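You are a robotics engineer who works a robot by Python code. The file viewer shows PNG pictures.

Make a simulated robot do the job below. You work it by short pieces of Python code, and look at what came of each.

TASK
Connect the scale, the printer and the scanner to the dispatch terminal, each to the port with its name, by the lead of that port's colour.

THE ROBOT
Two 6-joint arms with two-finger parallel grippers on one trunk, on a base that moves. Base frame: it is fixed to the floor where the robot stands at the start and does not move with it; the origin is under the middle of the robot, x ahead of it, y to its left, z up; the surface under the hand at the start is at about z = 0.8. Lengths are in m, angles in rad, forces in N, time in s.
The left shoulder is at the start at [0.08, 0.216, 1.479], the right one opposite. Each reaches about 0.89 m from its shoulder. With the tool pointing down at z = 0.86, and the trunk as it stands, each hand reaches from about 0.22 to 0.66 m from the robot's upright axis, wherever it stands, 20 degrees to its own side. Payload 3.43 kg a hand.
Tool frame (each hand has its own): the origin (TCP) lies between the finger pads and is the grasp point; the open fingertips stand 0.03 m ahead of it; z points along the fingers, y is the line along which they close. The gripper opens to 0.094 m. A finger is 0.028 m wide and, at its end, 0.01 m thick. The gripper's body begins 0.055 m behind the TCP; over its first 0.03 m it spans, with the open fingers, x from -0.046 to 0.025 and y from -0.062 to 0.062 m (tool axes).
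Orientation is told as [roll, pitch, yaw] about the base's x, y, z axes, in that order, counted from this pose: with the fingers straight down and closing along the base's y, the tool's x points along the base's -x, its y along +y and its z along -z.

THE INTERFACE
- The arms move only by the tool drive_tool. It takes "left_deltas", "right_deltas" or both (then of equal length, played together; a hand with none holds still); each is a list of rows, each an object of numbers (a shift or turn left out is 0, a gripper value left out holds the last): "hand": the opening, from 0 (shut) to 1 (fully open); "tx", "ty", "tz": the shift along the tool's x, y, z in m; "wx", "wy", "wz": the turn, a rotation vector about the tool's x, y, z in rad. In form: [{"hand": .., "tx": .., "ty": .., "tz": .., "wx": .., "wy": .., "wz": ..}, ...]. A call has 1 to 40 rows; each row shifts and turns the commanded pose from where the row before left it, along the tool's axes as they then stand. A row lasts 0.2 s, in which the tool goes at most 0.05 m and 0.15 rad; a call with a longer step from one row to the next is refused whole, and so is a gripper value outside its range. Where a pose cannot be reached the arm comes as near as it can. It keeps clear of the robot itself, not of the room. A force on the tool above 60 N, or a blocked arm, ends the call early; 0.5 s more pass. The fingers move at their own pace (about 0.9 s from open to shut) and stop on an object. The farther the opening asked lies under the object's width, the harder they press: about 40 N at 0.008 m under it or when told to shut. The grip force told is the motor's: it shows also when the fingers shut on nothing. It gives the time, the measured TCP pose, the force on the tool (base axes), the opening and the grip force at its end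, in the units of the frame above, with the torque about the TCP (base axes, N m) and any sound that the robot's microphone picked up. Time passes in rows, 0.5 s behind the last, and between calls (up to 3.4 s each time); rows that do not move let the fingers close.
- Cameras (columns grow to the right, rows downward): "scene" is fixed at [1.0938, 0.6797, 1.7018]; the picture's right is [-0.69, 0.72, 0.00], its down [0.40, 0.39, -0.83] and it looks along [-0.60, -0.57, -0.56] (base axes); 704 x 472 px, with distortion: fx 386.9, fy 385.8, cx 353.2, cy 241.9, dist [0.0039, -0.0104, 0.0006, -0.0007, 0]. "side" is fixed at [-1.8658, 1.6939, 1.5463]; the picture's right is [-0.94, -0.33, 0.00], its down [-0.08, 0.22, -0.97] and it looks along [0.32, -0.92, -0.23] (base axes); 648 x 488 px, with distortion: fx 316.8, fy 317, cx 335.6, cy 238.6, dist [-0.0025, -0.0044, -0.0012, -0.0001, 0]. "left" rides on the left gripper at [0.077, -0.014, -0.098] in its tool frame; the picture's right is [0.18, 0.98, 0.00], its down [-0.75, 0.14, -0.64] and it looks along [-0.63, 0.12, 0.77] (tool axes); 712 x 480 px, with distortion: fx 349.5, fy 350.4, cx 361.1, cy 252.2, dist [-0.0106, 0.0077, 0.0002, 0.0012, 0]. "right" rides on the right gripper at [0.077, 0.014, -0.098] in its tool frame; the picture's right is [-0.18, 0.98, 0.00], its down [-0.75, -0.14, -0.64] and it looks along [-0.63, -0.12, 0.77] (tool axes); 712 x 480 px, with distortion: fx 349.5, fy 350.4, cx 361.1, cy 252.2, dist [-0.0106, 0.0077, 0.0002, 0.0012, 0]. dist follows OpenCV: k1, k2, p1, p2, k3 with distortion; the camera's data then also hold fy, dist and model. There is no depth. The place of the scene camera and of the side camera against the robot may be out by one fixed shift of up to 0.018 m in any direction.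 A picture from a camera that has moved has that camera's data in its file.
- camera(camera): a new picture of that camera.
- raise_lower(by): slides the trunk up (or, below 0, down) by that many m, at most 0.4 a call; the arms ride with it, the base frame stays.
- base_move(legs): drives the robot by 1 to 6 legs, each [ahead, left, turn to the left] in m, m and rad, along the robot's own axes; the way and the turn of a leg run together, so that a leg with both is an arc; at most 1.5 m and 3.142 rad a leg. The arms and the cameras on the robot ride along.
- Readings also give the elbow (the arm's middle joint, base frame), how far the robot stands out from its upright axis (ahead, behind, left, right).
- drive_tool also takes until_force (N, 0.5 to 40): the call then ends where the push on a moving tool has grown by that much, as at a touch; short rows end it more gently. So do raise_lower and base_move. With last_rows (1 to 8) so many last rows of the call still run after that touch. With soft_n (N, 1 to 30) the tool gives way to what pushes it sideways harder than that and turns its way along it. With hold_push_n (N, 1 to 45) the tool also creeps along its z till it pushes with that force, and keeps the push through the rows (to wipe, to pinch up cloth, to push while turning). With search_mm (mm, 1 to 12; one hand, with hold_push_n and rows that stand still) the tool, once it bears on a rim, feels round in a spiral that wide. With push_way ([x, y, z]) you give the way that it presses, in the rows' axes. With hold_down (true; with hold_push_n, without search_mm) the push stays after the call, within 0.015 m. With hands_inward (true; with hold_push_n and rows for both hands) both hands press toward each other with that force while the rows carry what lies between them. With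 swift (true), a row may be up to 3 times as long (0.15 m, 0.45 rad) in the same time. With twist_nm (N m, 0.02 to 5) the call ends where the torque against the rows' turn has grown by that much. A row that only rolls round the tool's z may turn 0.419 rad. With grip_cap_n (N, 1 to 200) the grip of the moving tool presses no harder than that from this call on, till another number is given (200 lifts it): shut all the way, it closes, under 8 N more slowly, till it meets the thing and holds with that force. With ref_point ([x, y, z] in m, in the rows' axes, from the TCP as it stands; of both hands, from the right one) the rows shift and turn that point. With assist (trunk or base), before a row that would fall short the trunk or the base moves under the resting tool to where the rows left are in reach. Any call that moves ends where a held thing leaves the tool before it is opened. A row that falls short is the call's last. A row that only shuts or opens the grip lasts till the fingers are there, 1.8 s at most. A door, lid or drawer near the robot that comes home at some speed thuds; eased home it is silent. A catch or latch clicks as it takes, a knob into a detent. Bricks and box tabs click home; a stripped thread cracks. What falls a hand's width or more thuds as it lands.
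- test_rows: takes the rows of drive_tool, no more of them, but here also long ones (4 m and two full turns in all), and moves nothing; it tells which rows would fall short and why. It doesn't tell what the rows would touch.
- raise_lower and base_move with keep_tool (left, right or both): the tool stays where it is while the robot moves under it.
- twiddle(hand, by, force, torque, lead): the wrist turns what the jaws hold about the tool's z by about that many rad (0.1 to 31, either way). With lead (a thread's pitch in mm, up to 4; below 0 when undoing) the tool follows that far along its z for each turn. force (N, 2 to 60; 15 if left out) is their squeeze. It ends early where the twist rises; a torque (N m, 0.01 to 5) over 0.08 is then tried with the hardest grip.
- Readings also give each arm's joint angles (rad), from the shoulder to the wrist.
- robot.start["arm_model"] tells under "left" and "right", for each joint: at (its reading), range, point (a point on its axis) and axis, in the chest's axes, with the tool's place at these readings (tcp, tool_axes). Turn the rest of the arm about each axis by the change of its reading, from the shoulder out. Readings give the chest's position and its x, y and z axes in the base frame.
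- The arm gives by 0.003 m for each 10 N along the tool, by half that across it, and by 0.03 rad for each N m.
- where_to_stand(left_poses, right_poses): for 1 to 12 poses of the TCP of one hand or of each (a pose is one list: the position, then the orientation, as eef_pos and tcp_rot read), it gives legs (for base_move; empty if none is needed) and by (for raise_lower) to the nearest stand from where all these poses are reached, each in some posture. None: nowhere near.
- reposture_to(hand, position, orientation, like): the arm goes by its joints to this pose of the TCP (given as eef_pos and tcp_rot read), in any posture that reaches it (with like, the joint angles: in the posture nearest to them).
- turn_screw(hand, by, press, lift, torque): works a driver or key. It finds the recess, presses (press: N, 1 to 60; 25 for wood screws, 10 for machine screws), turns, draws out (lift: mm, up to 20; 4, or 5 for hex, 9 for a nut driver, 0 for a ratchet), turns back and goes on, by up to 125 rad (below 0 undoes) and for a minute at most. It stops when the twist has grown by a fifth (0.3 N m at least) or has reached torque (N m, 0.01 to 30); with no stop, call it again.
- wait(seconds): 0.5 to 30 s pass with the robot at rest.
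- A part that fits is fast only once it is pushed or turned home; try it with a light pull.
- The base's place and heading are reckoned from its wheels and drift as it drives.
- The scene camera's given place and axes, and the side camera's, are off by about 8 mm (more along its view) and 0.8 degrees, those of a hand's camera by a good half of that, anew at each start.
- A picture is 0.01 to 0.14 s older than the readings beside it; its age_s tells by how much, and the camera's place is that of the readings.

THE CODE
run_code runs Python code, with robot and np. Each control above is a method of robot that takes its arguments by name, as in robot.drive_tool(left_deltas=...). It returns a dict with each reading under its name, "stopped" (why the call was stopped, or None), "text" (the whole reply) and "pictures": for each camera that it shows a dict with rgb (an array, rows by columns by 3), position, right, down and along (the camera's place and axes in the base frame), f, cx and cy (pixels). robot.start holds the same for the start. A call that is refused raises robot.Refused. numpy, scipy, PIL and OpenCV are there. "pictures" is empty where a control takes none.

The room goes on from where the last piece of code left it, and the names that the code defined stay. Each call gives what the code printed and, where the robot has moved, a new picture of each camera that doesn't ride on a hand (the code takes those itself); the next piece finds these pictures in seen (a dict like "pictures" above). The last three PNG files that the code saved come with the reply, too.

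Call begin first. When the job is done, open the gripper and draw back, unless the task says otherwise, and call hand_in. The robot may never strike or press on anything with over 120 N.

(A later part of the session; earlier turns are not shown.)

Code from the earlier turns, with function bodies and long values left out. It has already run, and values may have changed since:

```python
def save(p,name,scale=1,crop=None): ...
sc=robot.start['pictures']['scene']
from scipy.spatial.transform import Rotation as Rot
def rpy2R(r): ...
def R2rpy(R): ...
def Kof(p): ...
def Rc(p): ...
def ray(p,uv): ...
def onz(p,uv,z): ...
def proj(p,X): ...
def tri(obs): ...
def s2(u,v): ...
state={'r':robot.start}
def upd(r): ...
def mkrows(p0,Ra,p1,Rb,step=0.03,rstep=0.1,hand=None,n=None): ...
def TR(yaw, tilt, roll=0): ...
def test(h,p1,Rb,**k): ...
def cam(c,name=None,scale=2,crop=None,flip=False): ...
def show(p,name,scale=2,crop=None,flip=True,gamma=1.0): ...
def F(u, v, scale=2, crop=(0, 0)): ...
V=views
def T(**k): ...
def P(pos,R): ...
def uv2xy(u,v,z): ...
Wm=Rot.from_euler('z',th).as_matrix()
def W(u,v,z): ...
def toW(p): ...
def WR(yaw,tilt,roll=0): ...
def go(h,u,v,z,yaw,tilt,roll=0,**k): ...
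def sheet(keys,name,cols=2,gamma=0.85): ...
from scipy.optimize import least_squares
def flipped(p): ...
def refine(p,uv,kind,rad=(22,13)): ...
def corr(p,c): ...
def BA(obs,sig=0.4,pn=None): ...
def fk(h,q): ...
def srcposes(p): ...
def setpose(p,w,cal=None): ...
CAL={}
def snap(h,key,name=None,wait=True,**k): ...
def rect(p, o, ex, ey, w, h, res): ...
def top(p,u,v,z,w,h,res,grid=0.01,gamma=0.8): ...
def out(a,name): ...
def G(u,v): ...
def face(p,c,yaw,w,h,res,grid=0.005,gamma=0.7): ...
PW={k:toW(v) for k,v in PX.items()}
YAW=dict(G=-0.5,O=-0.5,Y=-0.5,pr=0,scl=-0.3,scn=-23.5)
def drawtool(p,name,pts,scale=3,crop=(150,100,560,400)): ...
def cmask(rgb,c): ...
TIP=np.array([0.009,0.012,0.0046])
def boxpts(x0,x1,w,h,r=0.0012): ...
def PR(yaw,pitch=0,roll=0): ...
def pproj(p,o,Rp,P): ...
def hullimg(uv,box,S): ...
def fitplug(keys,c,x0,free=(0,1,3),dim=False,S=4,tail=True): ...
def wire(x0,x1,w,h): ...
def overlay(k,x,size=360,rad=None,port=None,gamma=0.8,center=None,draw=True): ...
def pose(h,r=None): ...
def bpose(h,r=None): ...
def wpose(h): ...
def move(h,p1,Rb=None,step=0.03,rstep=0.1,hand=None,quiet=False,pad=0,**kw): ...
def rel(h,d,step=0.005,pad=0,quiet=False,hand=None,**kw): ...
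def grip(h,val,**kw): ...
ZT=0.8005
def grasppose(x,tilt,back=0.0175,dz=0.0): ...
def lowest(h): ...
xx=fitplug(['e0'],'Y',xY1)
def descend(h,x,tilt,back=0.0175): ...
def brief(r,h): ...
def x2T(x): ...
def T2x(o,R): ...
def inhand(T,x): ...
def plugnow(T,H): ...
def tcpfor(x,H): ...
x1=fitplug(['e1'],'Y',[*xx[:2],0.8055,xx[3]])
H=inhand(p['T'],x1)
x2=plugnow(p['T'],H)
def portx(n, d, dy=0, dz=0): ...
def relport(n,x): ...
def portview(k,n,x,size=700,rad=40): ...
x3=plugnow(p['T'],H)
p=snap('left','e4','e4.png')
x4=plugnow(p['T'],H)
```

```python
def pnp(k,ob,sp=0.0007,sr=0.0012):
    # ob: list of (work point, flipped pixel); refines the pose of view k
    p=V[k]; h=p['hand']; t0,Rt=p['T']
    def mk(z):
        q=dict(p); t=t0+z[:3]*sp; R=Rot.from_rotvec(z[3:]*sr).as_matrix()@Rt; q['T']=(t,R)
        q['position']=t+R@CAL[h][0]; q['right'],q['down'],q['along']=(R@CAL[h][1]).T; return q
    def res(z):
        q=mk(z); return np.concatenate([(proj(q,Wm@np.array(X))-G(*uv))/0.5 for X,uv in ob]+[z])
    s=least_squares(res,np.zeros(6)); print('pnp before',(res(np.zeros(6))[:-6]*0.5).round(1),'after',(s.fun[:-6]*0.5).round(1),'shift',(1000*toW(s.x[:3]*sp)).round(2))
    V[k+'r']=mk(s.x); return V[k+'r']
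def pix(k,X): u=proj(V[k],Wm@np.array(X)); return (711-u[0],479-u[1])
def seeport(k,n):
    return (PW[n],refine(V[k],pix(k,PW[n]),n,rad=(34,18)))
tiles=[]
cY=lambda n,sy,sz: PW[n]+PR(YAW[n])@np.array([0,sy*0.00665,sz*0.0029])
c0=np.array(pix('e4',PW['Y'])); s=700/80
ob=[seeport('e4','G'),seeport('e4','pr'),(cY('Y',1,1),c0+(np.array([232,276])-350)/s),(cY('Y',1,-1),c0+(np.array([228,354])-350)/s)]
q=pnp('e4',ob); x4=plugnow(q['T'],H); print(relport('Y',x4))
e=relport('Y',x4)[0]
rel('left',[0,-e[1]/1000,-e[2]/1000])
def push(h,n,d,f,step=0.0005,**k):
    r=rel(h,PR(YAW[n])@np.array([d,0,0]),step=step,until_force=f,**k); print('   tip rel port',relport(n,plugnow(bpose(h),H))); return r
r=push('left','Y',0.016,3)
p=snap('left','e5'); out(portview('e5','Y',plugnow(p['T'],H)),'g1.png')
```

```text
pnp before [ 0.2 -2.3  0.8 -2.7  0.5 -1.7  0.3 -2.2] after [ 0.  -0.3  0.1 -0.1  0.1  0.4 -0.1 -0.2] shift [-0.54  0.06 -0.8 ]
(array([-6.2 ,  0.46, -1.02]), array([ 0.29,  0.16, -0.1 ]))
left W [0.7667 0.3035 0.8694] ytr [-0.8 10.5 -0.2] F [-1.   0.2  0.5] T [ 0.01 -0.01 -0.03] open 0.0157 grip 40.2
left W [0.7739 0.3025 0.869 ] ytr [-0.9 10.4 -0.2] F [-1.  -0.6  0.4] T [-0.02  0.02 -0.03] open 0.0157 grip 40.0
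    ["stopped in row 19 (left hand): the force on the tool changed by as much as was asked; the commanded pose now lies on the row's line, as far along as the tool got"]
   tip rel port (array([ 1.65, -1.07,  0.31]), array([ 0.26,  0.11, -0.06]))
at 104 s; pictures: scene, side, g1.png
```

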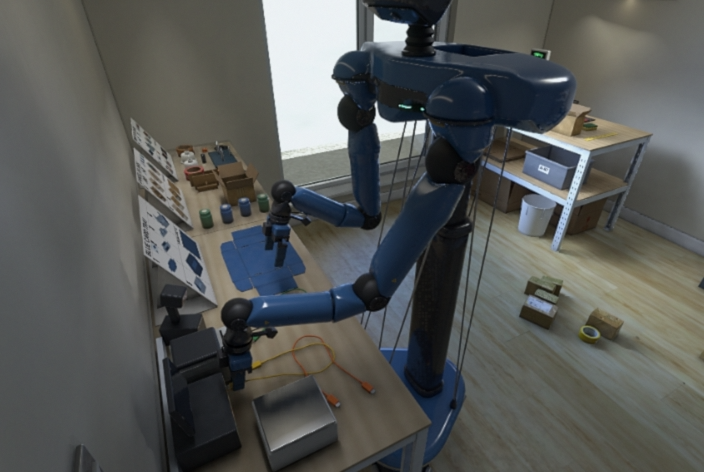

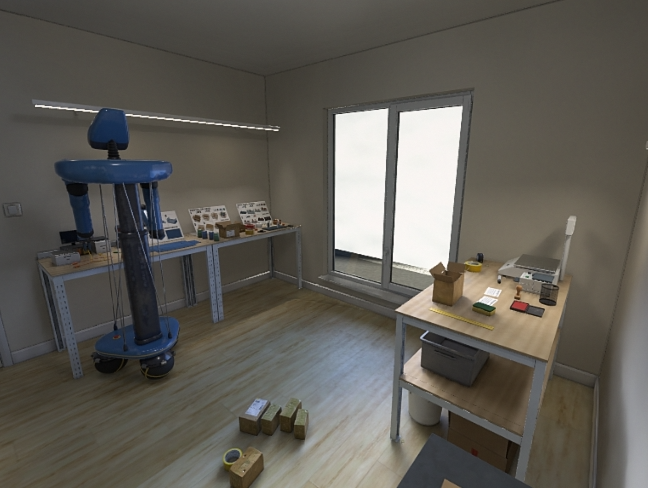

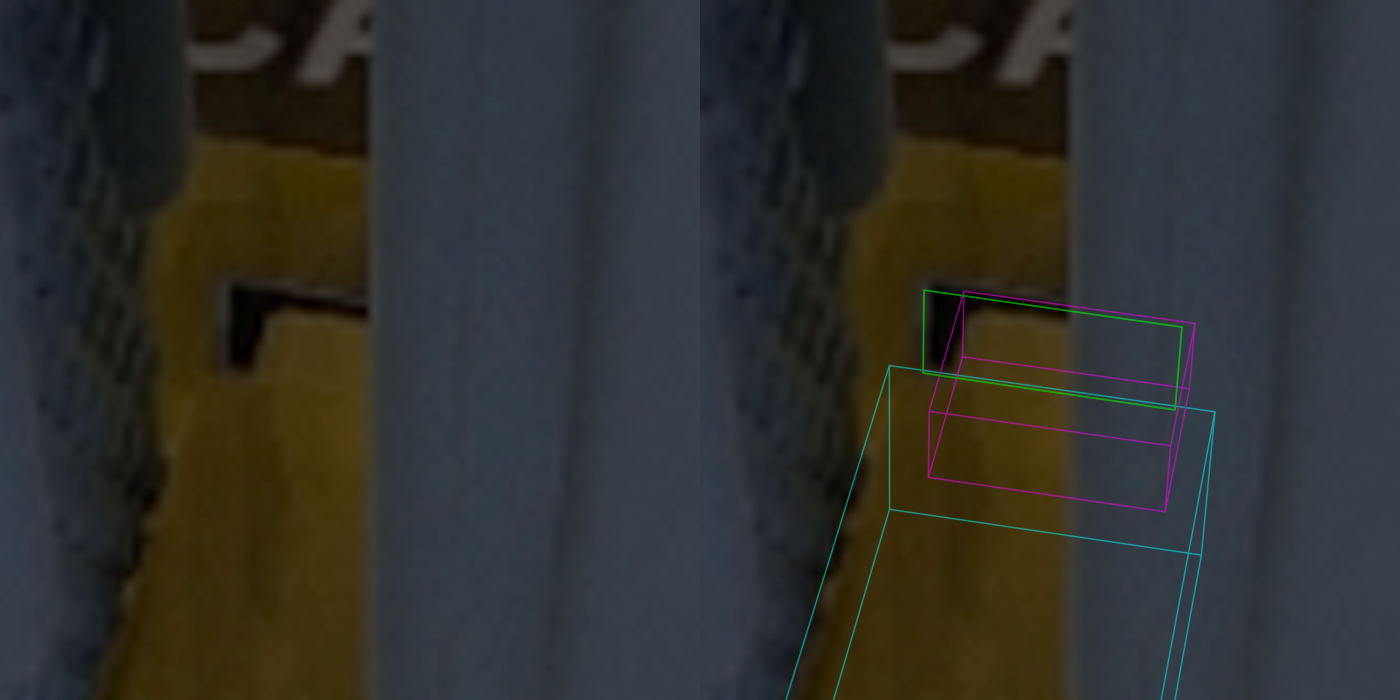

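```python
rel('left',[-0.0005,0.0007,0.0002])
r=push('left','Y',0.010,5)
p=snap('left','e6'); out(portview('e6','Y',plugnow(p['T'],H)),'g1.png')
```

```text
left W [0.774  0.304  0.8697] ytr [-0.8 10.5 -0.2] F [-0.6 -0.1 -0.7] T [-0.04  0.03  0.01] open 0.0157 grip 39.9
left W [0.7769 0.304  0.8691] ytr [-0.8 10.2  0.2] F [-1.2 -0.2  0.2] T [ 0.03  0.   -0.04] open 0.0157 grip 40.0
    ["stopped in row 9 (left hand): the force on the tool changed by as much as was asked; the commanded pose now lies on the row's line, as far along as the tool got"]
   tip rel port (array([4.51, 0.75, 0.35]), array([ 0.38, -0.12,  0.35]))
at 108 s; pictures: scene, side, g1.png
```

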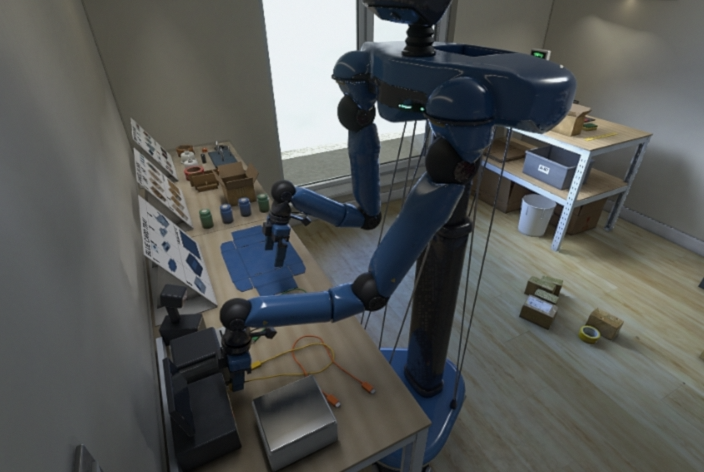

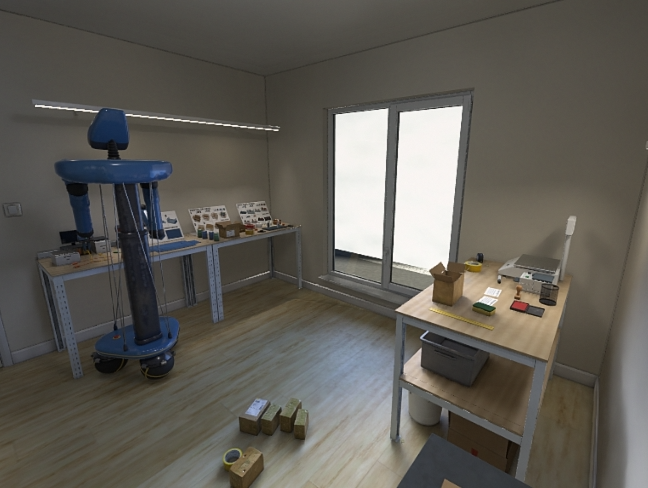

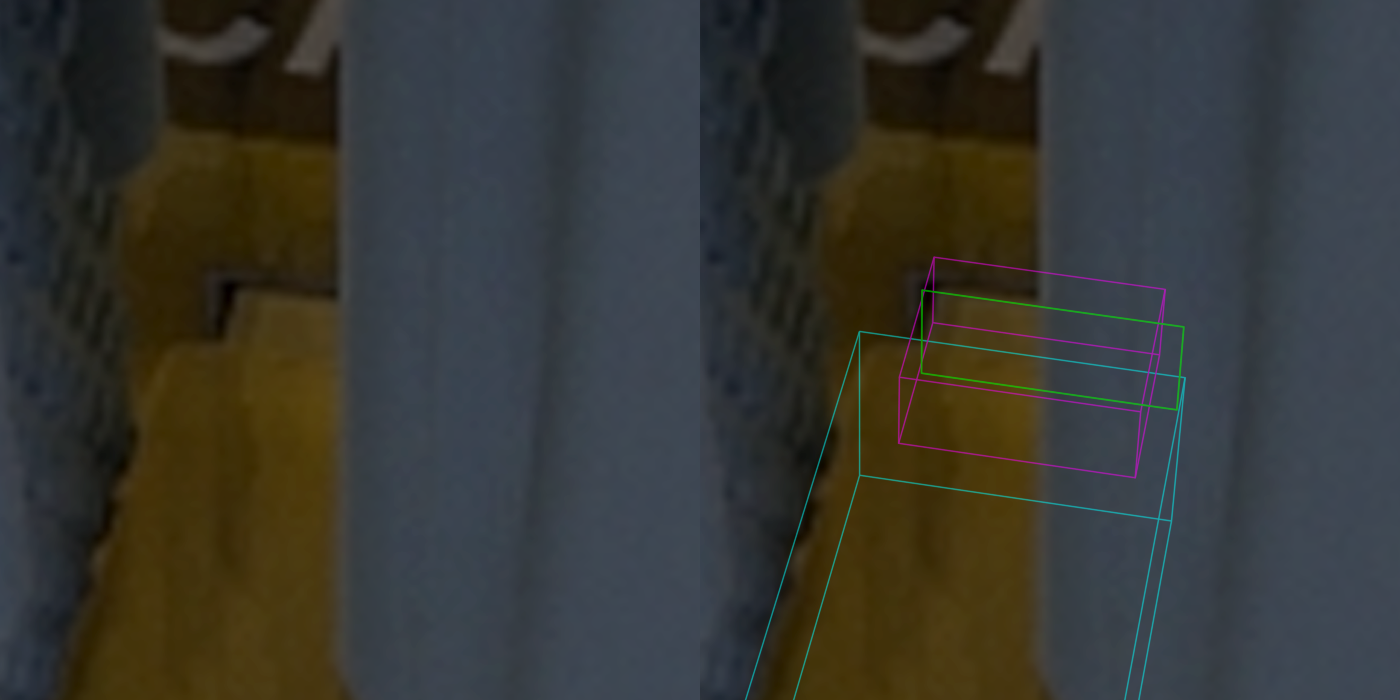

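```python
def creep(h,n,steps,d=0.0005,fmax=16):
    a=PR(YAW[n])
    for i in range(steps):
        r=rel(h,a@np.array([d,0,0]),pad=3,quiet=True)
        f=a.T@toW(r[h+'_force']); e=relport(n,plugnow(bpose(h),H))
        extra=[l for l in r['text'].split('\n') if not any(l.startswith(k) for k in ('t:','left_','right_','trunk travel','robot x','stands out','chest','left joints allow','right joints allow'))]
        print(i,e[0],e[1],'F',f.round(1),extra)
        if np.linalg.norm(f)>fmax or r['stopped']: break
    return r
r=creep('left','Y',14)
p=snap('left','e7'); out(portview('e7','Y',plugnow(p['T'],H)),'g1.png')
```

```text
0 [4.   0.68 0.07] [ 0.44 -0.1   0.25] F [-2.2  0.6 -1.9] []
1 [4.   0.68 0.07] [ 0.44 -0.1   0.25] F [-3.1  0.7 -1.6] []
2 [ 3.44  1.11 -0.31] [ 0.31 -0.21  0.19] F [-4.9  0.7 -1. ] []
3 [ 3.49  1.13 -0.33] [ 0.31 -0.25  0.19] F [-5.7  0.2 -1.1] []
4 [ 3.17  1.18 -0.8 ] [ 0.31 -0.32  0.21] F [-5.7  0.8 -0.4] []
5 [ 4.1   1.68 -0.25] [ 0.45 -0.26  0.3 ] F [-5.8  2.2  0.6] []
6 [ 4.09  1.62 -0.25] [ 0.45 -0.26  0.3 ] F [-6.7  1.6  0.5] []
7 [ 4.04  1.32 -0.65] [ 0.47 -0.47  0.25] F [-6.9  0.8 -1.5] []
8 [ 4.04  1.32 -0.62] [ 0.47 -0.47  0.25] F [-7.3  1.2 -0.1] []
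9 [5.45 1.49 0.43] [ 0.49 -0.48  0.32] F [-9.2  1.5 -1. ] []
10 [5.87 0.76 0.47] [ 0.53 -0.47  0.36] F [-9.4  1.7  0.9] []
11 [6.51 0.52 1.06] [ 0.39 -0.48  0.27] F [-10.3   1.2   0.4] []
12 [6.33 0.5  0.53] [ 0.4  -0.48  0.27] F [-10.2   1.1   0.4] []
13 [ 5.92  0.26 -0.12] [ 0.32 -0.63  0.27] F [-10.7  -0.2  -1.1] []
at 121 s; pictures: scene, side, g1.png
```

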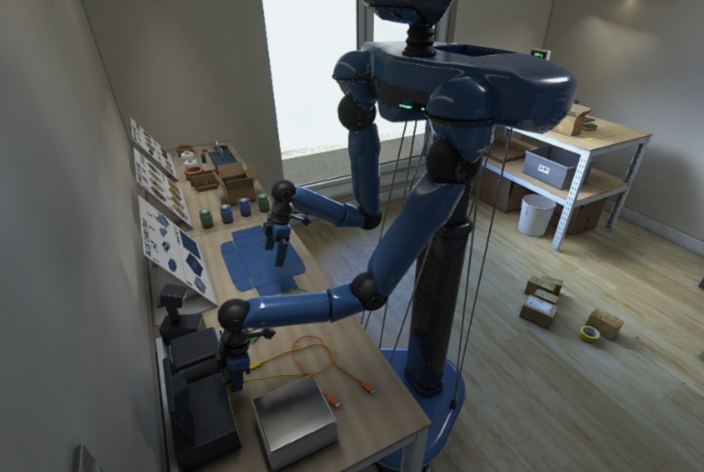

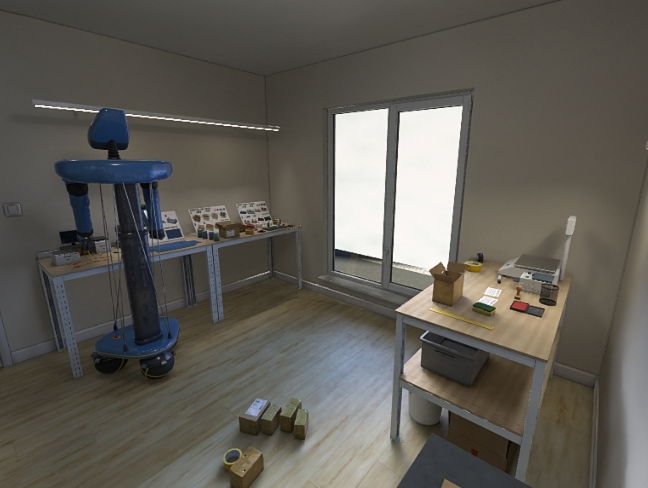

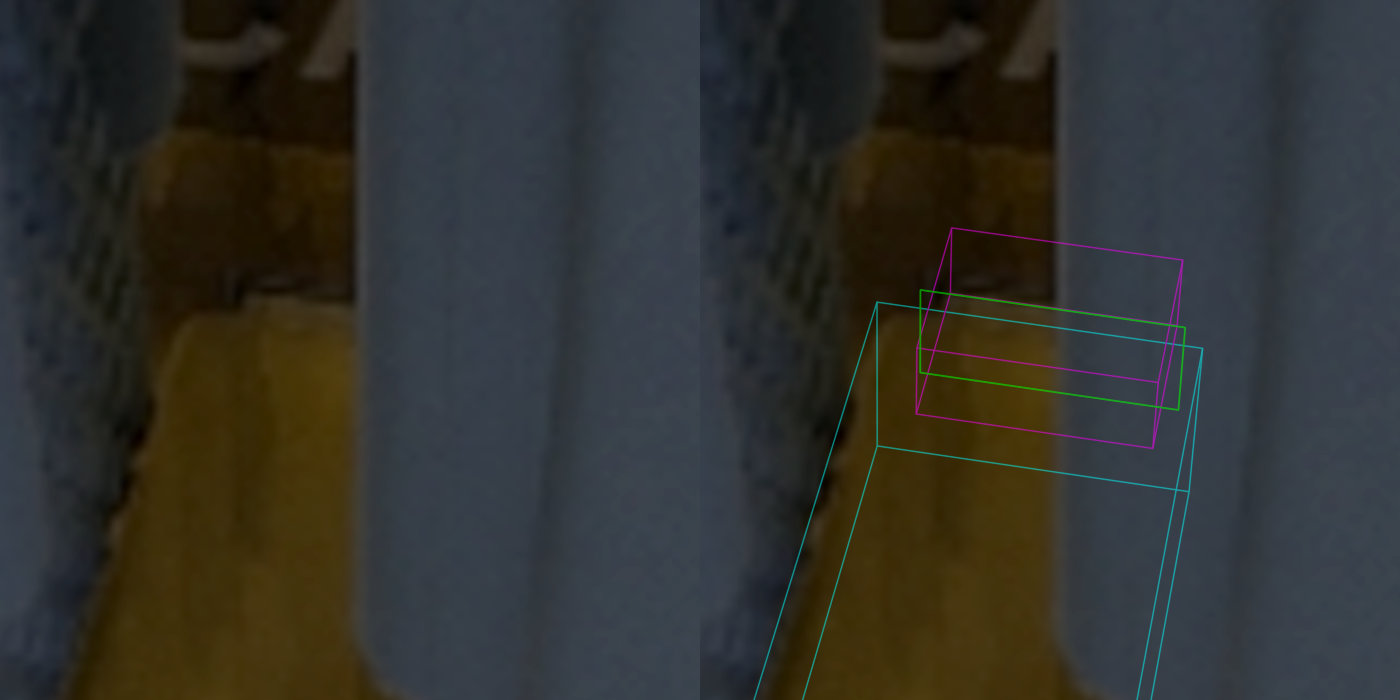

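```python
r=creep('left','Y',16,fmax=18)
p=snap('left','e8','e8.png'); out(portview('e8','Y',plugnow(p['T'],H)),'g1.png')
tiles=[]
for k in ('e4','e8'): print(k,[(np.array(seeport(k,n)[1])-pix(k,PW[n])).round(1) for n in ('G','pr')])
```

```text
0 [ 5.92  0.26 -0.11] [ 0.32 -0.63  0.27] F [-11.    0.5  -0.9] []
1 [6.68 0.61 0.02] [ 0.43 -0.64  0.34] F [-12.9   2.7   1. ] []
2 [6.6  0.22 0.07] [ 0.39 -0.63  0.33] F [-11.9   1.4   1.7] []
3 [9.02 0.35 0.4 ] [ 0.39 -0.41  0.28] F [-9.6  1.1  0.4] []
4 [ 9.3   0.16 -0.22] [ 0.28 -0.48  0.31] F [-8.9  1.6  1.4] ['heard: snap']
5 [10.1   0.49  0.16] [ 0.4  -0.39  0.35] F [-9.8  1.4  1.5] []
6 [10.67 -0.29  0.48] [ 0.5  -0.58  0.34] F [-9.   3.1 -1.1] []
7 [10.57 -0.27  0.19] [ 0.49 -0.49  0.39] F [-11.    3.7   1.2] []
8 [10.44  0.58 -0.76] [ 0.38 -0.63  0.28] F [-11.4   1.7   1.7] []
9 [11.17  0.47 -0.12] [ 0.39 -0.66  0.32] F [-13.9   2.3   2.8] []
10 [11.15  0.49 -0.08] [ 0.39 -0.66  0.31] F [-14.4   2.8   1.7] []
11 [11.15  0.49 -0.12] [ 0.39 -0.66  0.31] F [-13.4   1.6   2.3] []
12 [10.83  0.57 -0.37] [ 0.41 -0.82  0.34] F [-13.2   1.4  -0.2] []
13 [10.77  0.42  0.08] [ 0.37 -0.87  0.32] F [-16.6   1.1   2.2] []
14 [10.74  0.12  0.07] [ 0.36 -0.89  0.25] F [-17.4   0.6   2.4] []
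15 [10.46  0.09 -0.33] [ 0.29 -1.03  0.39] F [-18.4   2.4   1.7] []
e4 [array([ 0.2, -2.3]), array([ 0.8, -2.7])]
e8 [array([ 1.1, -1.3]), array([ 3.3, -0.4])]
at 136 s; pictures: scene, side, e8.png, g1.png
```

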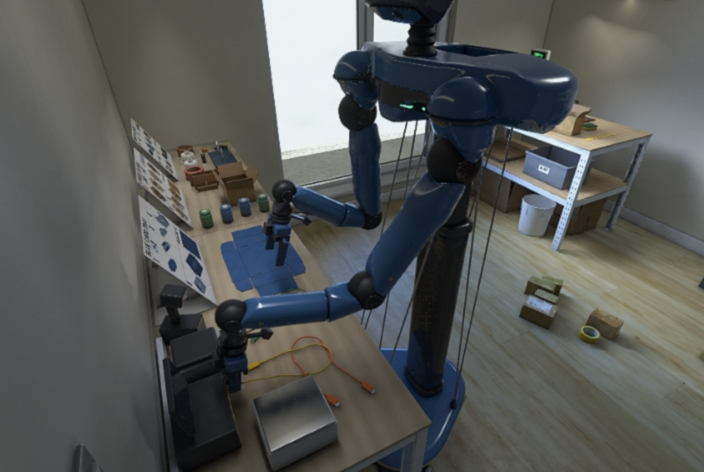

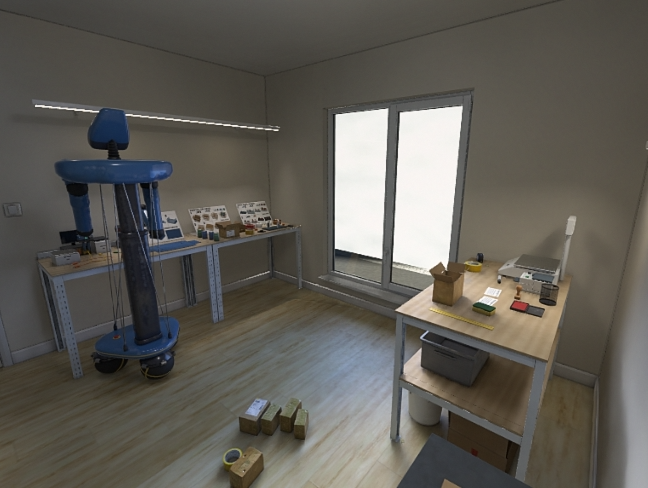

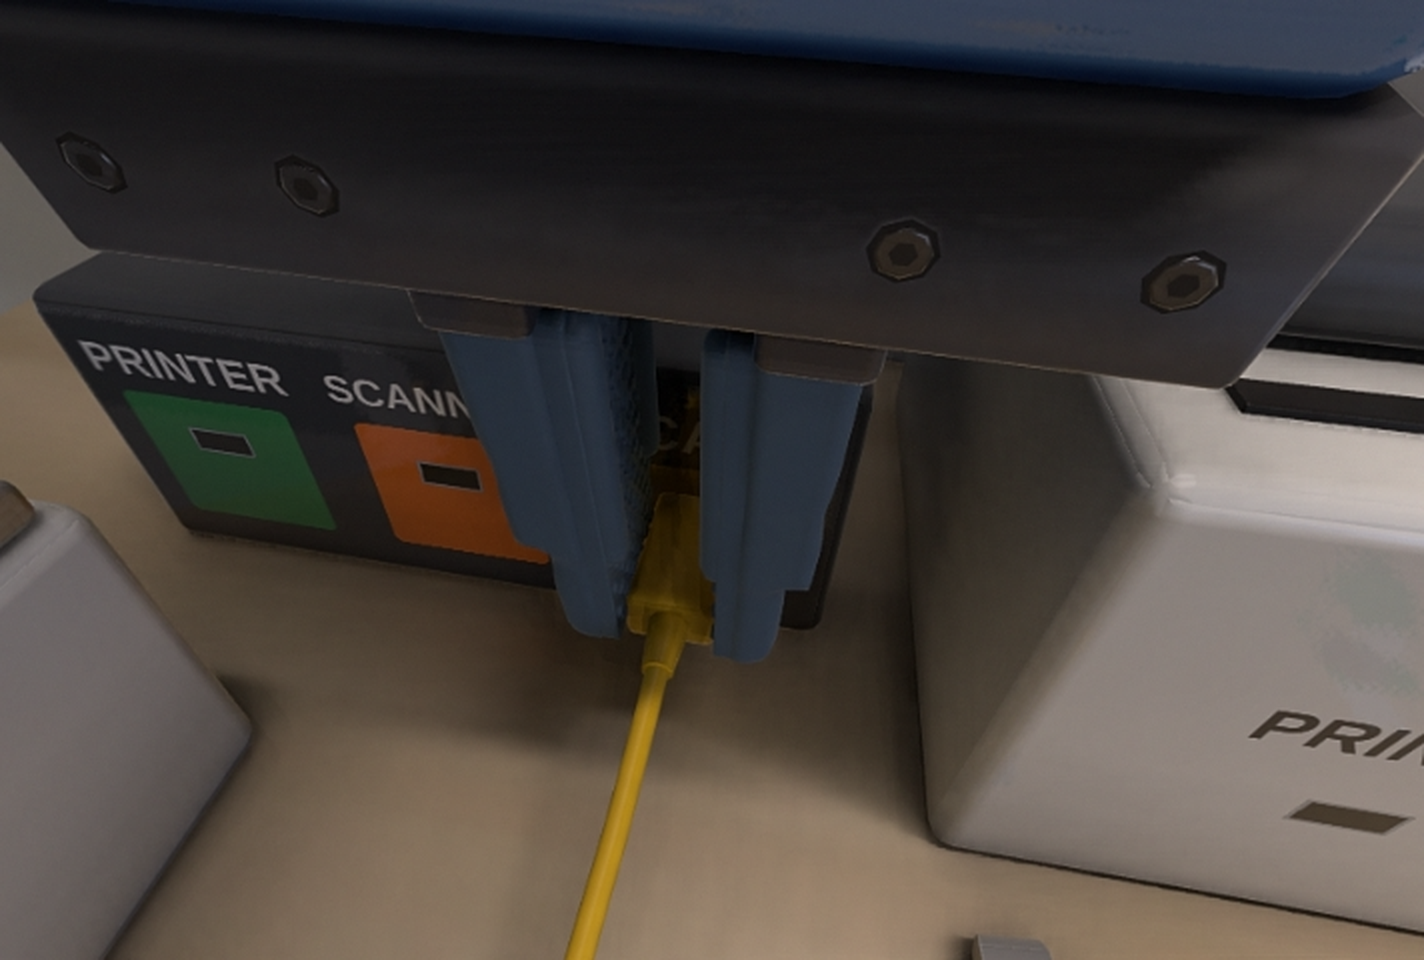

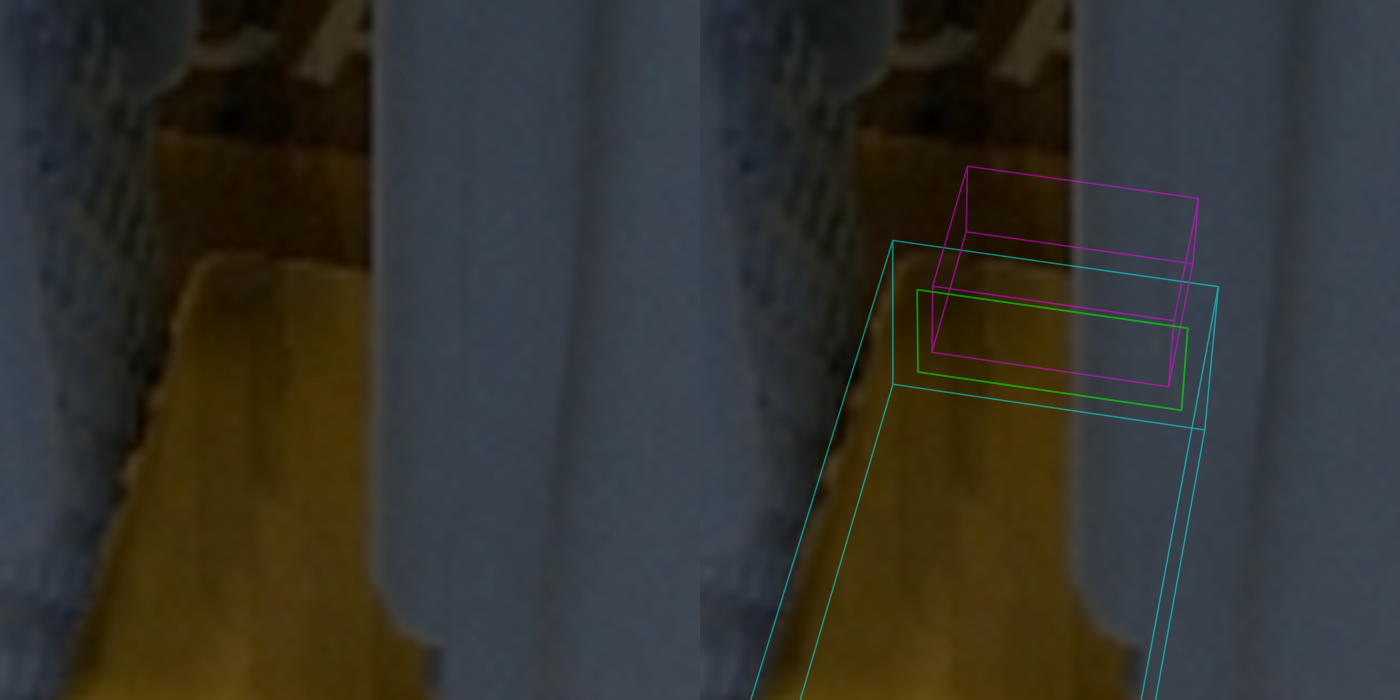

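```python
def unload(h,n,target=0.0):
    a=PR(YAW[n])
    for i in range(14):
        f=a.T@toW(upd(robot.wait(seconds=0.5))[h+'_force'])
        print('  unload',f.round(1),relport(n,plugnow(bpose(h),H))[0])
        if f[0]>target-0.7: break
        d=np.array([-min(0.003,max(0.0005,(target-f[0])*0.0003)),np.clip(f[1]*0.0001,-.0003,.0003),np.clip(f[2]*0.0001,-.0003,.0003)])
        rel(h,a@d,step=0.001,pad=1,quiet=True)
unload('left','Y',2.5)
```

```text
unload [-19.    2.1   2.7] [10.5   0.06 -0.33]
  unload [-11.3   1.    1.2] [10.65  0.71 -0.42]
  unload [-6.9  1.3 -1.1] [10.51  0.73  0.64]
  unload [-0.7 -0.1 -2.8] [10.9   0.6   0.17]
  unload [ 2.9  0.4 -2.3] [9.89 1.31 0.37]
at 142 s; pictures: scene, side
```

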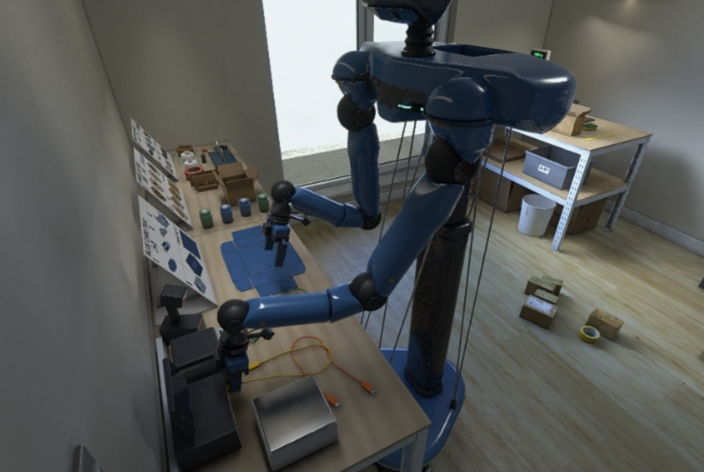

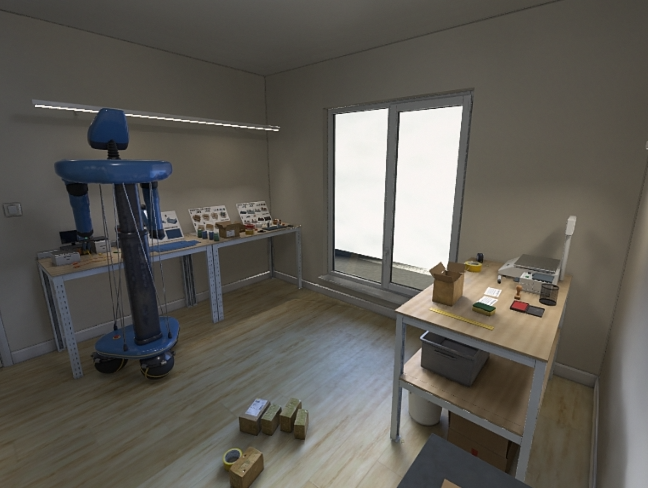

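```python
rel('left',[0.002,0,-0.0002],step=0.001,pad=2)
grip('left',0.33)
rel('left',[-0.004,0,0.03],step=0.008,until_force=5)
go('left',0.74,0.30,0.93,0,12,hand=0.6)
snap('left','f0')
go('left',0.73,0.28,0.91,30,12,hand=0.8)
snap('left','f1')
go('left',0.64,0.27,0.92,0,12)
snap('left','f2')
sheet(['f0','f1','f2'],'s1.png')
xs=portx('Y',0); out(np.hstack([overlay('f0',xs,450,draw=False),overlay('f1',xs,450,draw=False),overlay('f1',xs,450)]),'g1.png')
```

```text
left W [0.7832 0.3041 0.8686] ytr [-0.8 10.4  0.1] F [-3.5  1.1 -0.1] T [0.02 0.03 0.05] open 0.0157 grip 40.1
left W [0.7836 0.304  0.867 ] ytr [-0.8 10.4  0.1] F [-0.1  0.2  0.1] T [0.01 0.01 0.  ] open 0.0307 grip 0.1
left W [0.7791 0.3036 0.8979] ytr [-0.8 10.4  0.1] F [-0.6 -1.1 -1.1] T [0.02 0.04 0.03] open 0.0307 grip 0.0
left W [0.7417 0.3003 0.928 ] ytr [-0.2 12.  -0.1] F [-1.  -0.2  0. ] T [ 0.    0.02 -0.02] open 0.0567 grip 0.1
left W [0.7269 0.2827 0.9155] ytr [30.3 12.3 -0. ] F [-6.8  6.9  9.3] T [-0.11 -0.14  0.04] open 0.0735 grip 0.1
left W [0.6439 0.2697 0.9186] ytr [ 0.  11.9  0. ] F [-1.  -0.4  1.1] T [ 0.01 -0.01 -0.01] open 0.0748 grip 0.0
at 152 s; pictures: scene, side, s1.png, g1.png
```

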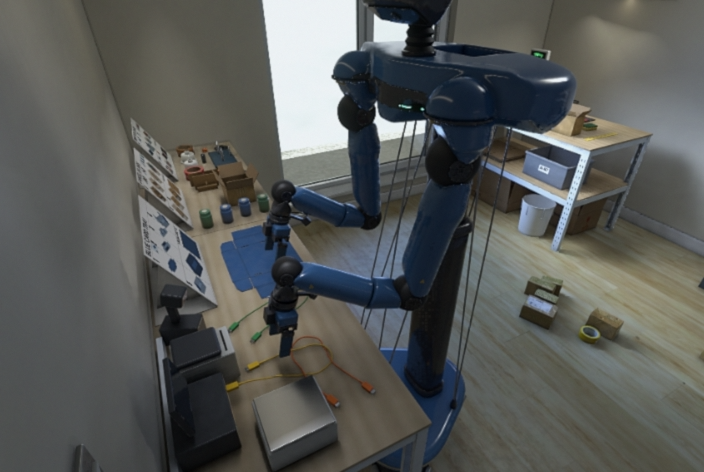

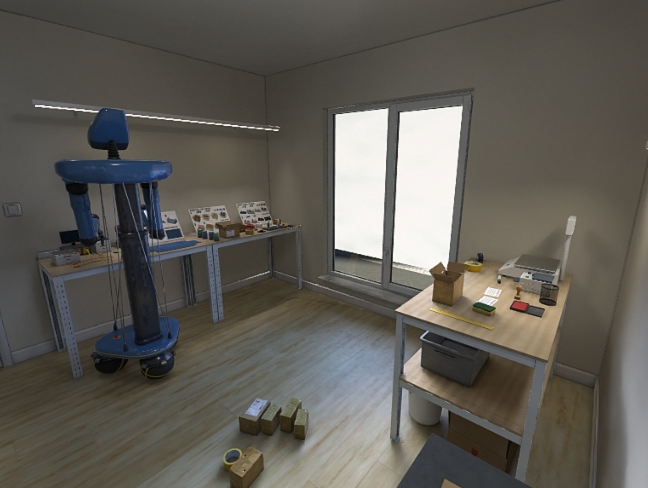

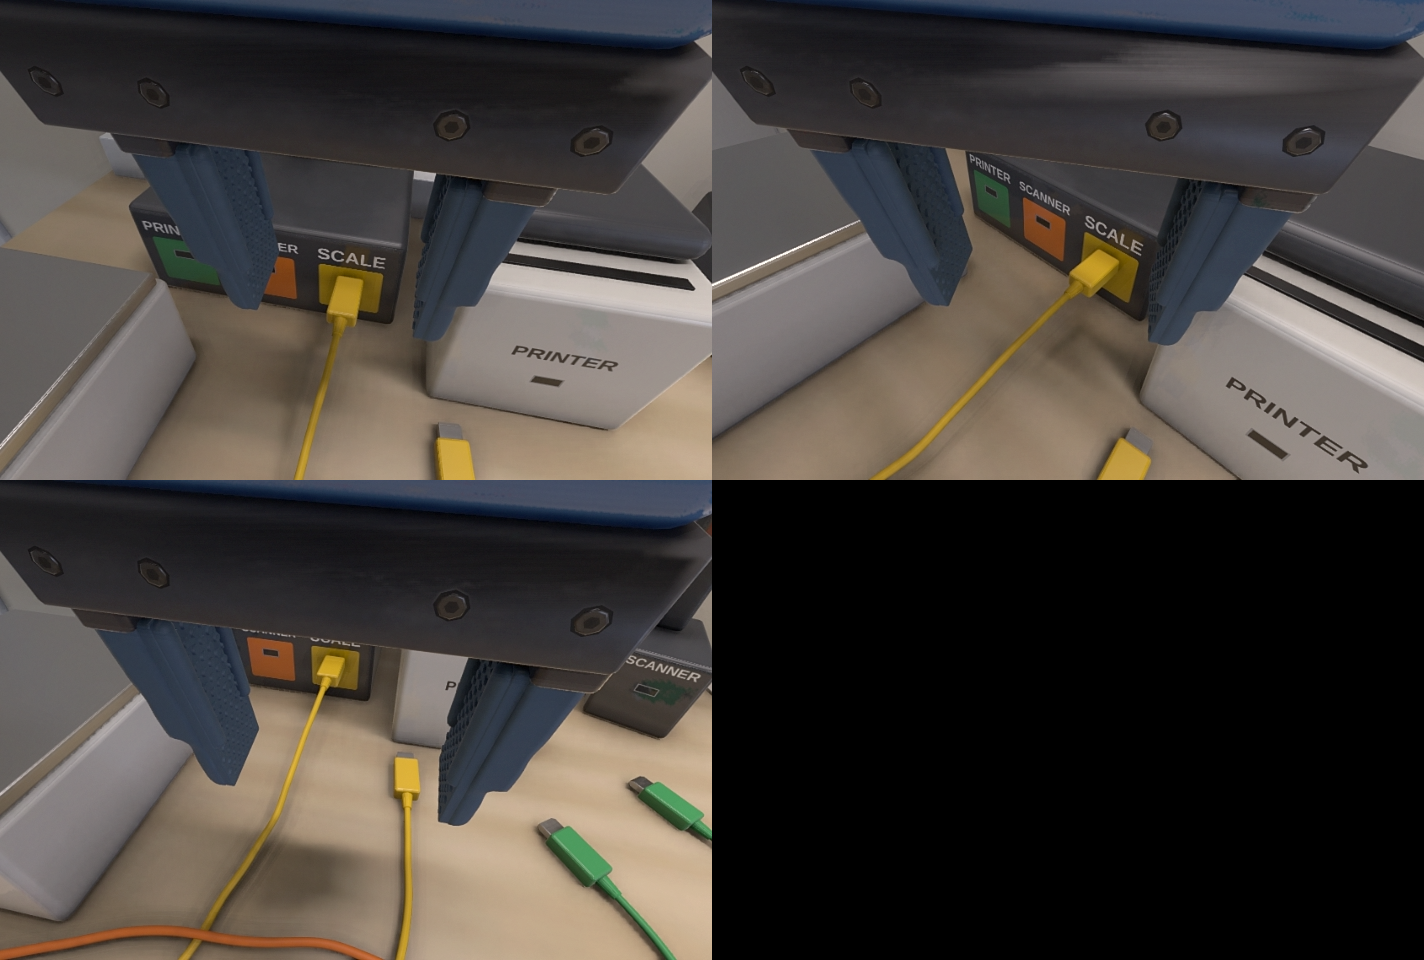

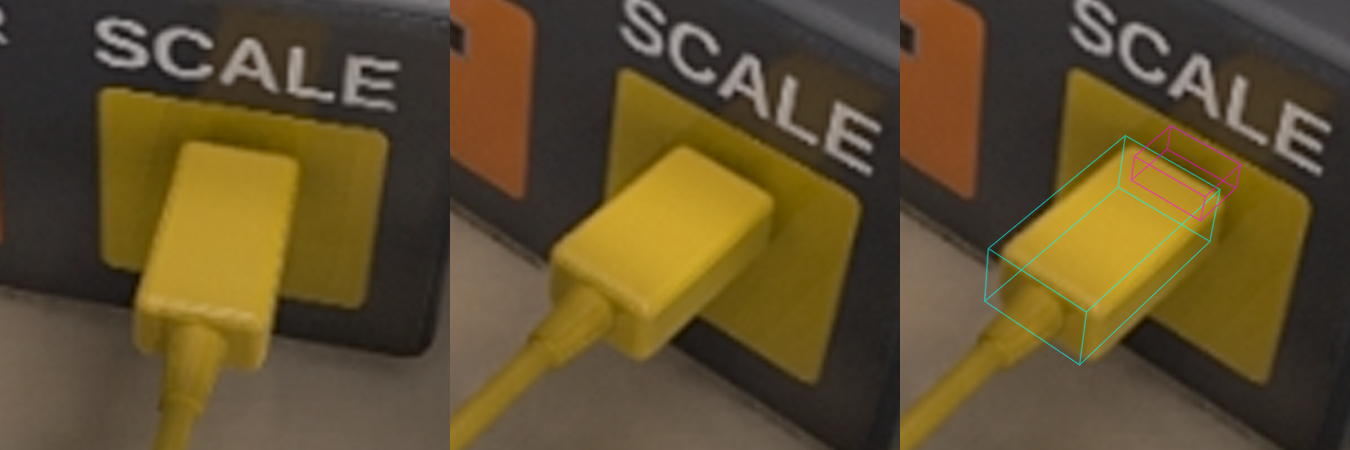

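```python
tiles=[]
for k,ns in (('f0',['pr']),('f1',['pr','G','O']),('f2',['O','scn'])): print(k,[(n,(np.array(seeport(k,n)[1])-pix(k,PW[n])).round(1)) for n in ns])
# screen corner and scanner head
def TT(**k): X,e=tri([(V[n],G(*uv)) for n,uv in k.items()]); return toW(X),e
print('screen bottom right',TT(a4=(347,218),b4=(240,228),a7=(416,175)))
print('scanner head lower left',TT(b6=(636,104),b4=(437,179)))
print('board corner',toW(onz(V['b7'],G(467,318),0.8005)),toW(onz(V['b7'],G(399,181),0.8005)))
BOX=dict(scale=[0.602,0.762,0.392,0.532,0.882],term=[0.806,0.92,0.273,0.445,0.875],screen=[0.875,0.95,0.27,0.45,1.03],printer=[0.7615,0.92,0.142,0.25,0.90],lid=[0.79,0.92,0.147,0.245,0.917],board=[0.74,0.95,-0.5,-0.05,1.1])
def gpts(o,h):
    P=[]
    for s in (-1,1):
        for z in np.arange(-0.055,0.0301,0.0085):
            t=0.01 if z>0.012 else 0.022
            for x in (-0.015,0,0.015):
                for y in (o/2,o/2+t): P.append((x,s*y,z))
    for z,xa,xb in ((-0.055,-0.046,0.025),(-0.085,-0.05,0.04),(-0.12,-0.05,0.05),(-0.16,-0.05,0.05),(-0.22,-0.05,0.05)):
        for x in np.linspace(xa,xb,5):
            for y in np.linspace(-0.062,0.062,7): P.append((x,y,z))
    for d in np.vstack([np.eye(3),-np.eye(3)]): P.append(np.array([0.077,-0.014 if h=='left' else 0.014,-0.098])+0.028*d)
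    return np.array(P)
def bdist(Q,b,z0=0.0):
    lo=np.array([b[0],b[2],z0]);hi=np.array([b[1],b[3],b[4]]); d=np.maximum(lo-Q,Q-hi)
    return (np.linalg.norm(np.maximum(d,0),axis=1)+np.minimum(d.max(1),0)).min()
def clearance(h,p,R,o):
    Q=toW(p+gpts(o,h)@R.T); D={k:bdist(Q,b) for k,b in BOX.items()}
    Qs=(Q-[PW['scn'][0],PW['scn'][1],0])@PR(YAW['scn']); D['scanner']=min(bdist(Qs,[0,0.09,-0.031,0.031,0.872]),bdist(Qs,[0.0,0.08,-0.028,0.028,0.99],0.935))
    D['table']=Q[:,2].min()-ZT
    return D
def pathclear(h,p1,Rb,o=None):
    p0,Ra=bpose(h); o0=state['r'][h+'_opening']; o=max(o0,o or 0); rv=Rot.from_matrix(Ra.T@Rb).as_rotvec(); best={}
    for s in np.linspace(0,1,25)[1:]:
        for k,d in clearance(h,p0+s*(p1-p0),Ra@Rot.from_rotvec(s*rv).as_matrix(),o).items(): best[k]=min(best.get(k,9),d)
    return best
def smove(h,p1,Rb,margin=0.006,ignore=(),**k):
    D=pathclear(h,np.array(p1),Rb,(k.get('hand') or 0)*0.094); bad={a:round(b,4) for a,b in D.items() if b<margin and a not in ignore}
    if bad: raise RuntimeError('too close %s'%bad)
    return move(h,p1,Rb,**k)
def go(h,u,v,z,yaw,tilt,roll=0,**k): return smove(h,W(u,v,z),WR(yaw,tilt,roll),**k)
print(clearance('left',W(0.73,0.28,0.91),WR(30,12),0.075))
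out(top(V['f2'],0.71,0.22,0.81,0.24,0.1,0.0002),'g1.png')
```

```text
f0 [('pr', array([0.9, 0.2]))]
f1 [('pr', array([3.1, 2.8])), ('G', array([1.2, 0.9])), ('O', array([1.4, 1.1]))]
f2 [('O', array([-0.7, -1.8])), ('scn', array([ 0.3, -1.7]))]
screen bottom right (array([0.8841, 0.2827, 0.9029]), array([0.0006, 0.0019, 0.0025]))
scanner head lower left (array([0.8612, 0.0619, 0.9422]), array([0.0001, 0.0001]))
board corner [ 0.7652 -0.0641  0.8005] [ 0.9525 -0.0644  0.8005]
{'scale': np.float64(0.05905652111073824), 'term': np.float64(0.04246714975726246), 'screen': np.float64(0.0890985855901402), 'printer': np.float64(-0.0015650489979663618), 'lid': np.float64(0.01673323430974205), 'board': np.float64(0.2374214599253947), 'scanner': np.float64(0.1652058781735622), 'table': np.float64(0.07703689661571944)}
at 152 s; pictures: g1.png
```

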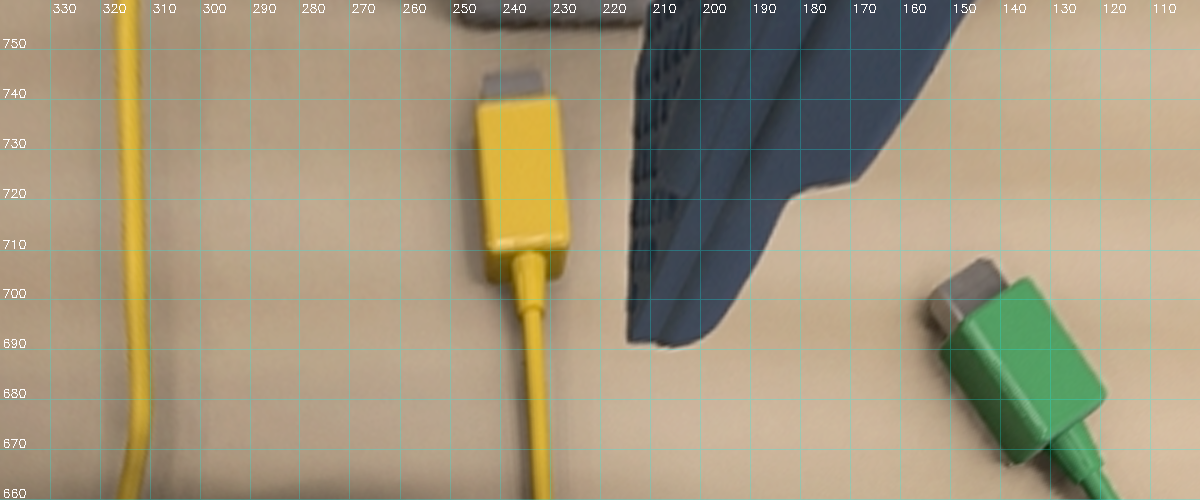

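```python
go('right',0.52,-0.20,0.98,0,18)
xY2=fitplug(['f2'],'Y',[0.740,0.237,0.8055,3]); print(xY2)
def hover(h,x,c,key,tilt,back=0.0175,high=0.08):
    p,R=grasppose(x,tilt,back,dz=high); smove(h,p,R,hand=0.4,quiet=True)
    p,R=grasppose(x,tilt,back,dz=0.018); smove(h,p,R,step=0.015,until_force=6,quiet=True)
    snap(h,key); xx=fitplug([key],c,x); print('plug',xx)
    return xx
xY2=hover('left',xY2,'Y','g0',15)
show(V['g0'],'g0.png',1.5); out(overlay('g0',xY2,500),'g1.png')
out(top(dict(seen['scene'],dist=sc['dist']),0.62,0.25,0.802,0.7,0.5,0.0007,0.05),'g2.png')
```

```text
right W [ 0.5225 -0.2012  0.98  ] ytr [ 0.  18.   0.1] F [0.4 0.4 0.1] T [0.01 0.   0.01] open 0.0939 grip 0.1
[0.7402 0.2368 0.8055 5.3352 0.     0.    ]
plug [0.7391 0.2358 0.8055 4.5559 0.     0.    ]
at 158 s; pictures: scene, side, g0.png, g1.png, g2.png
```

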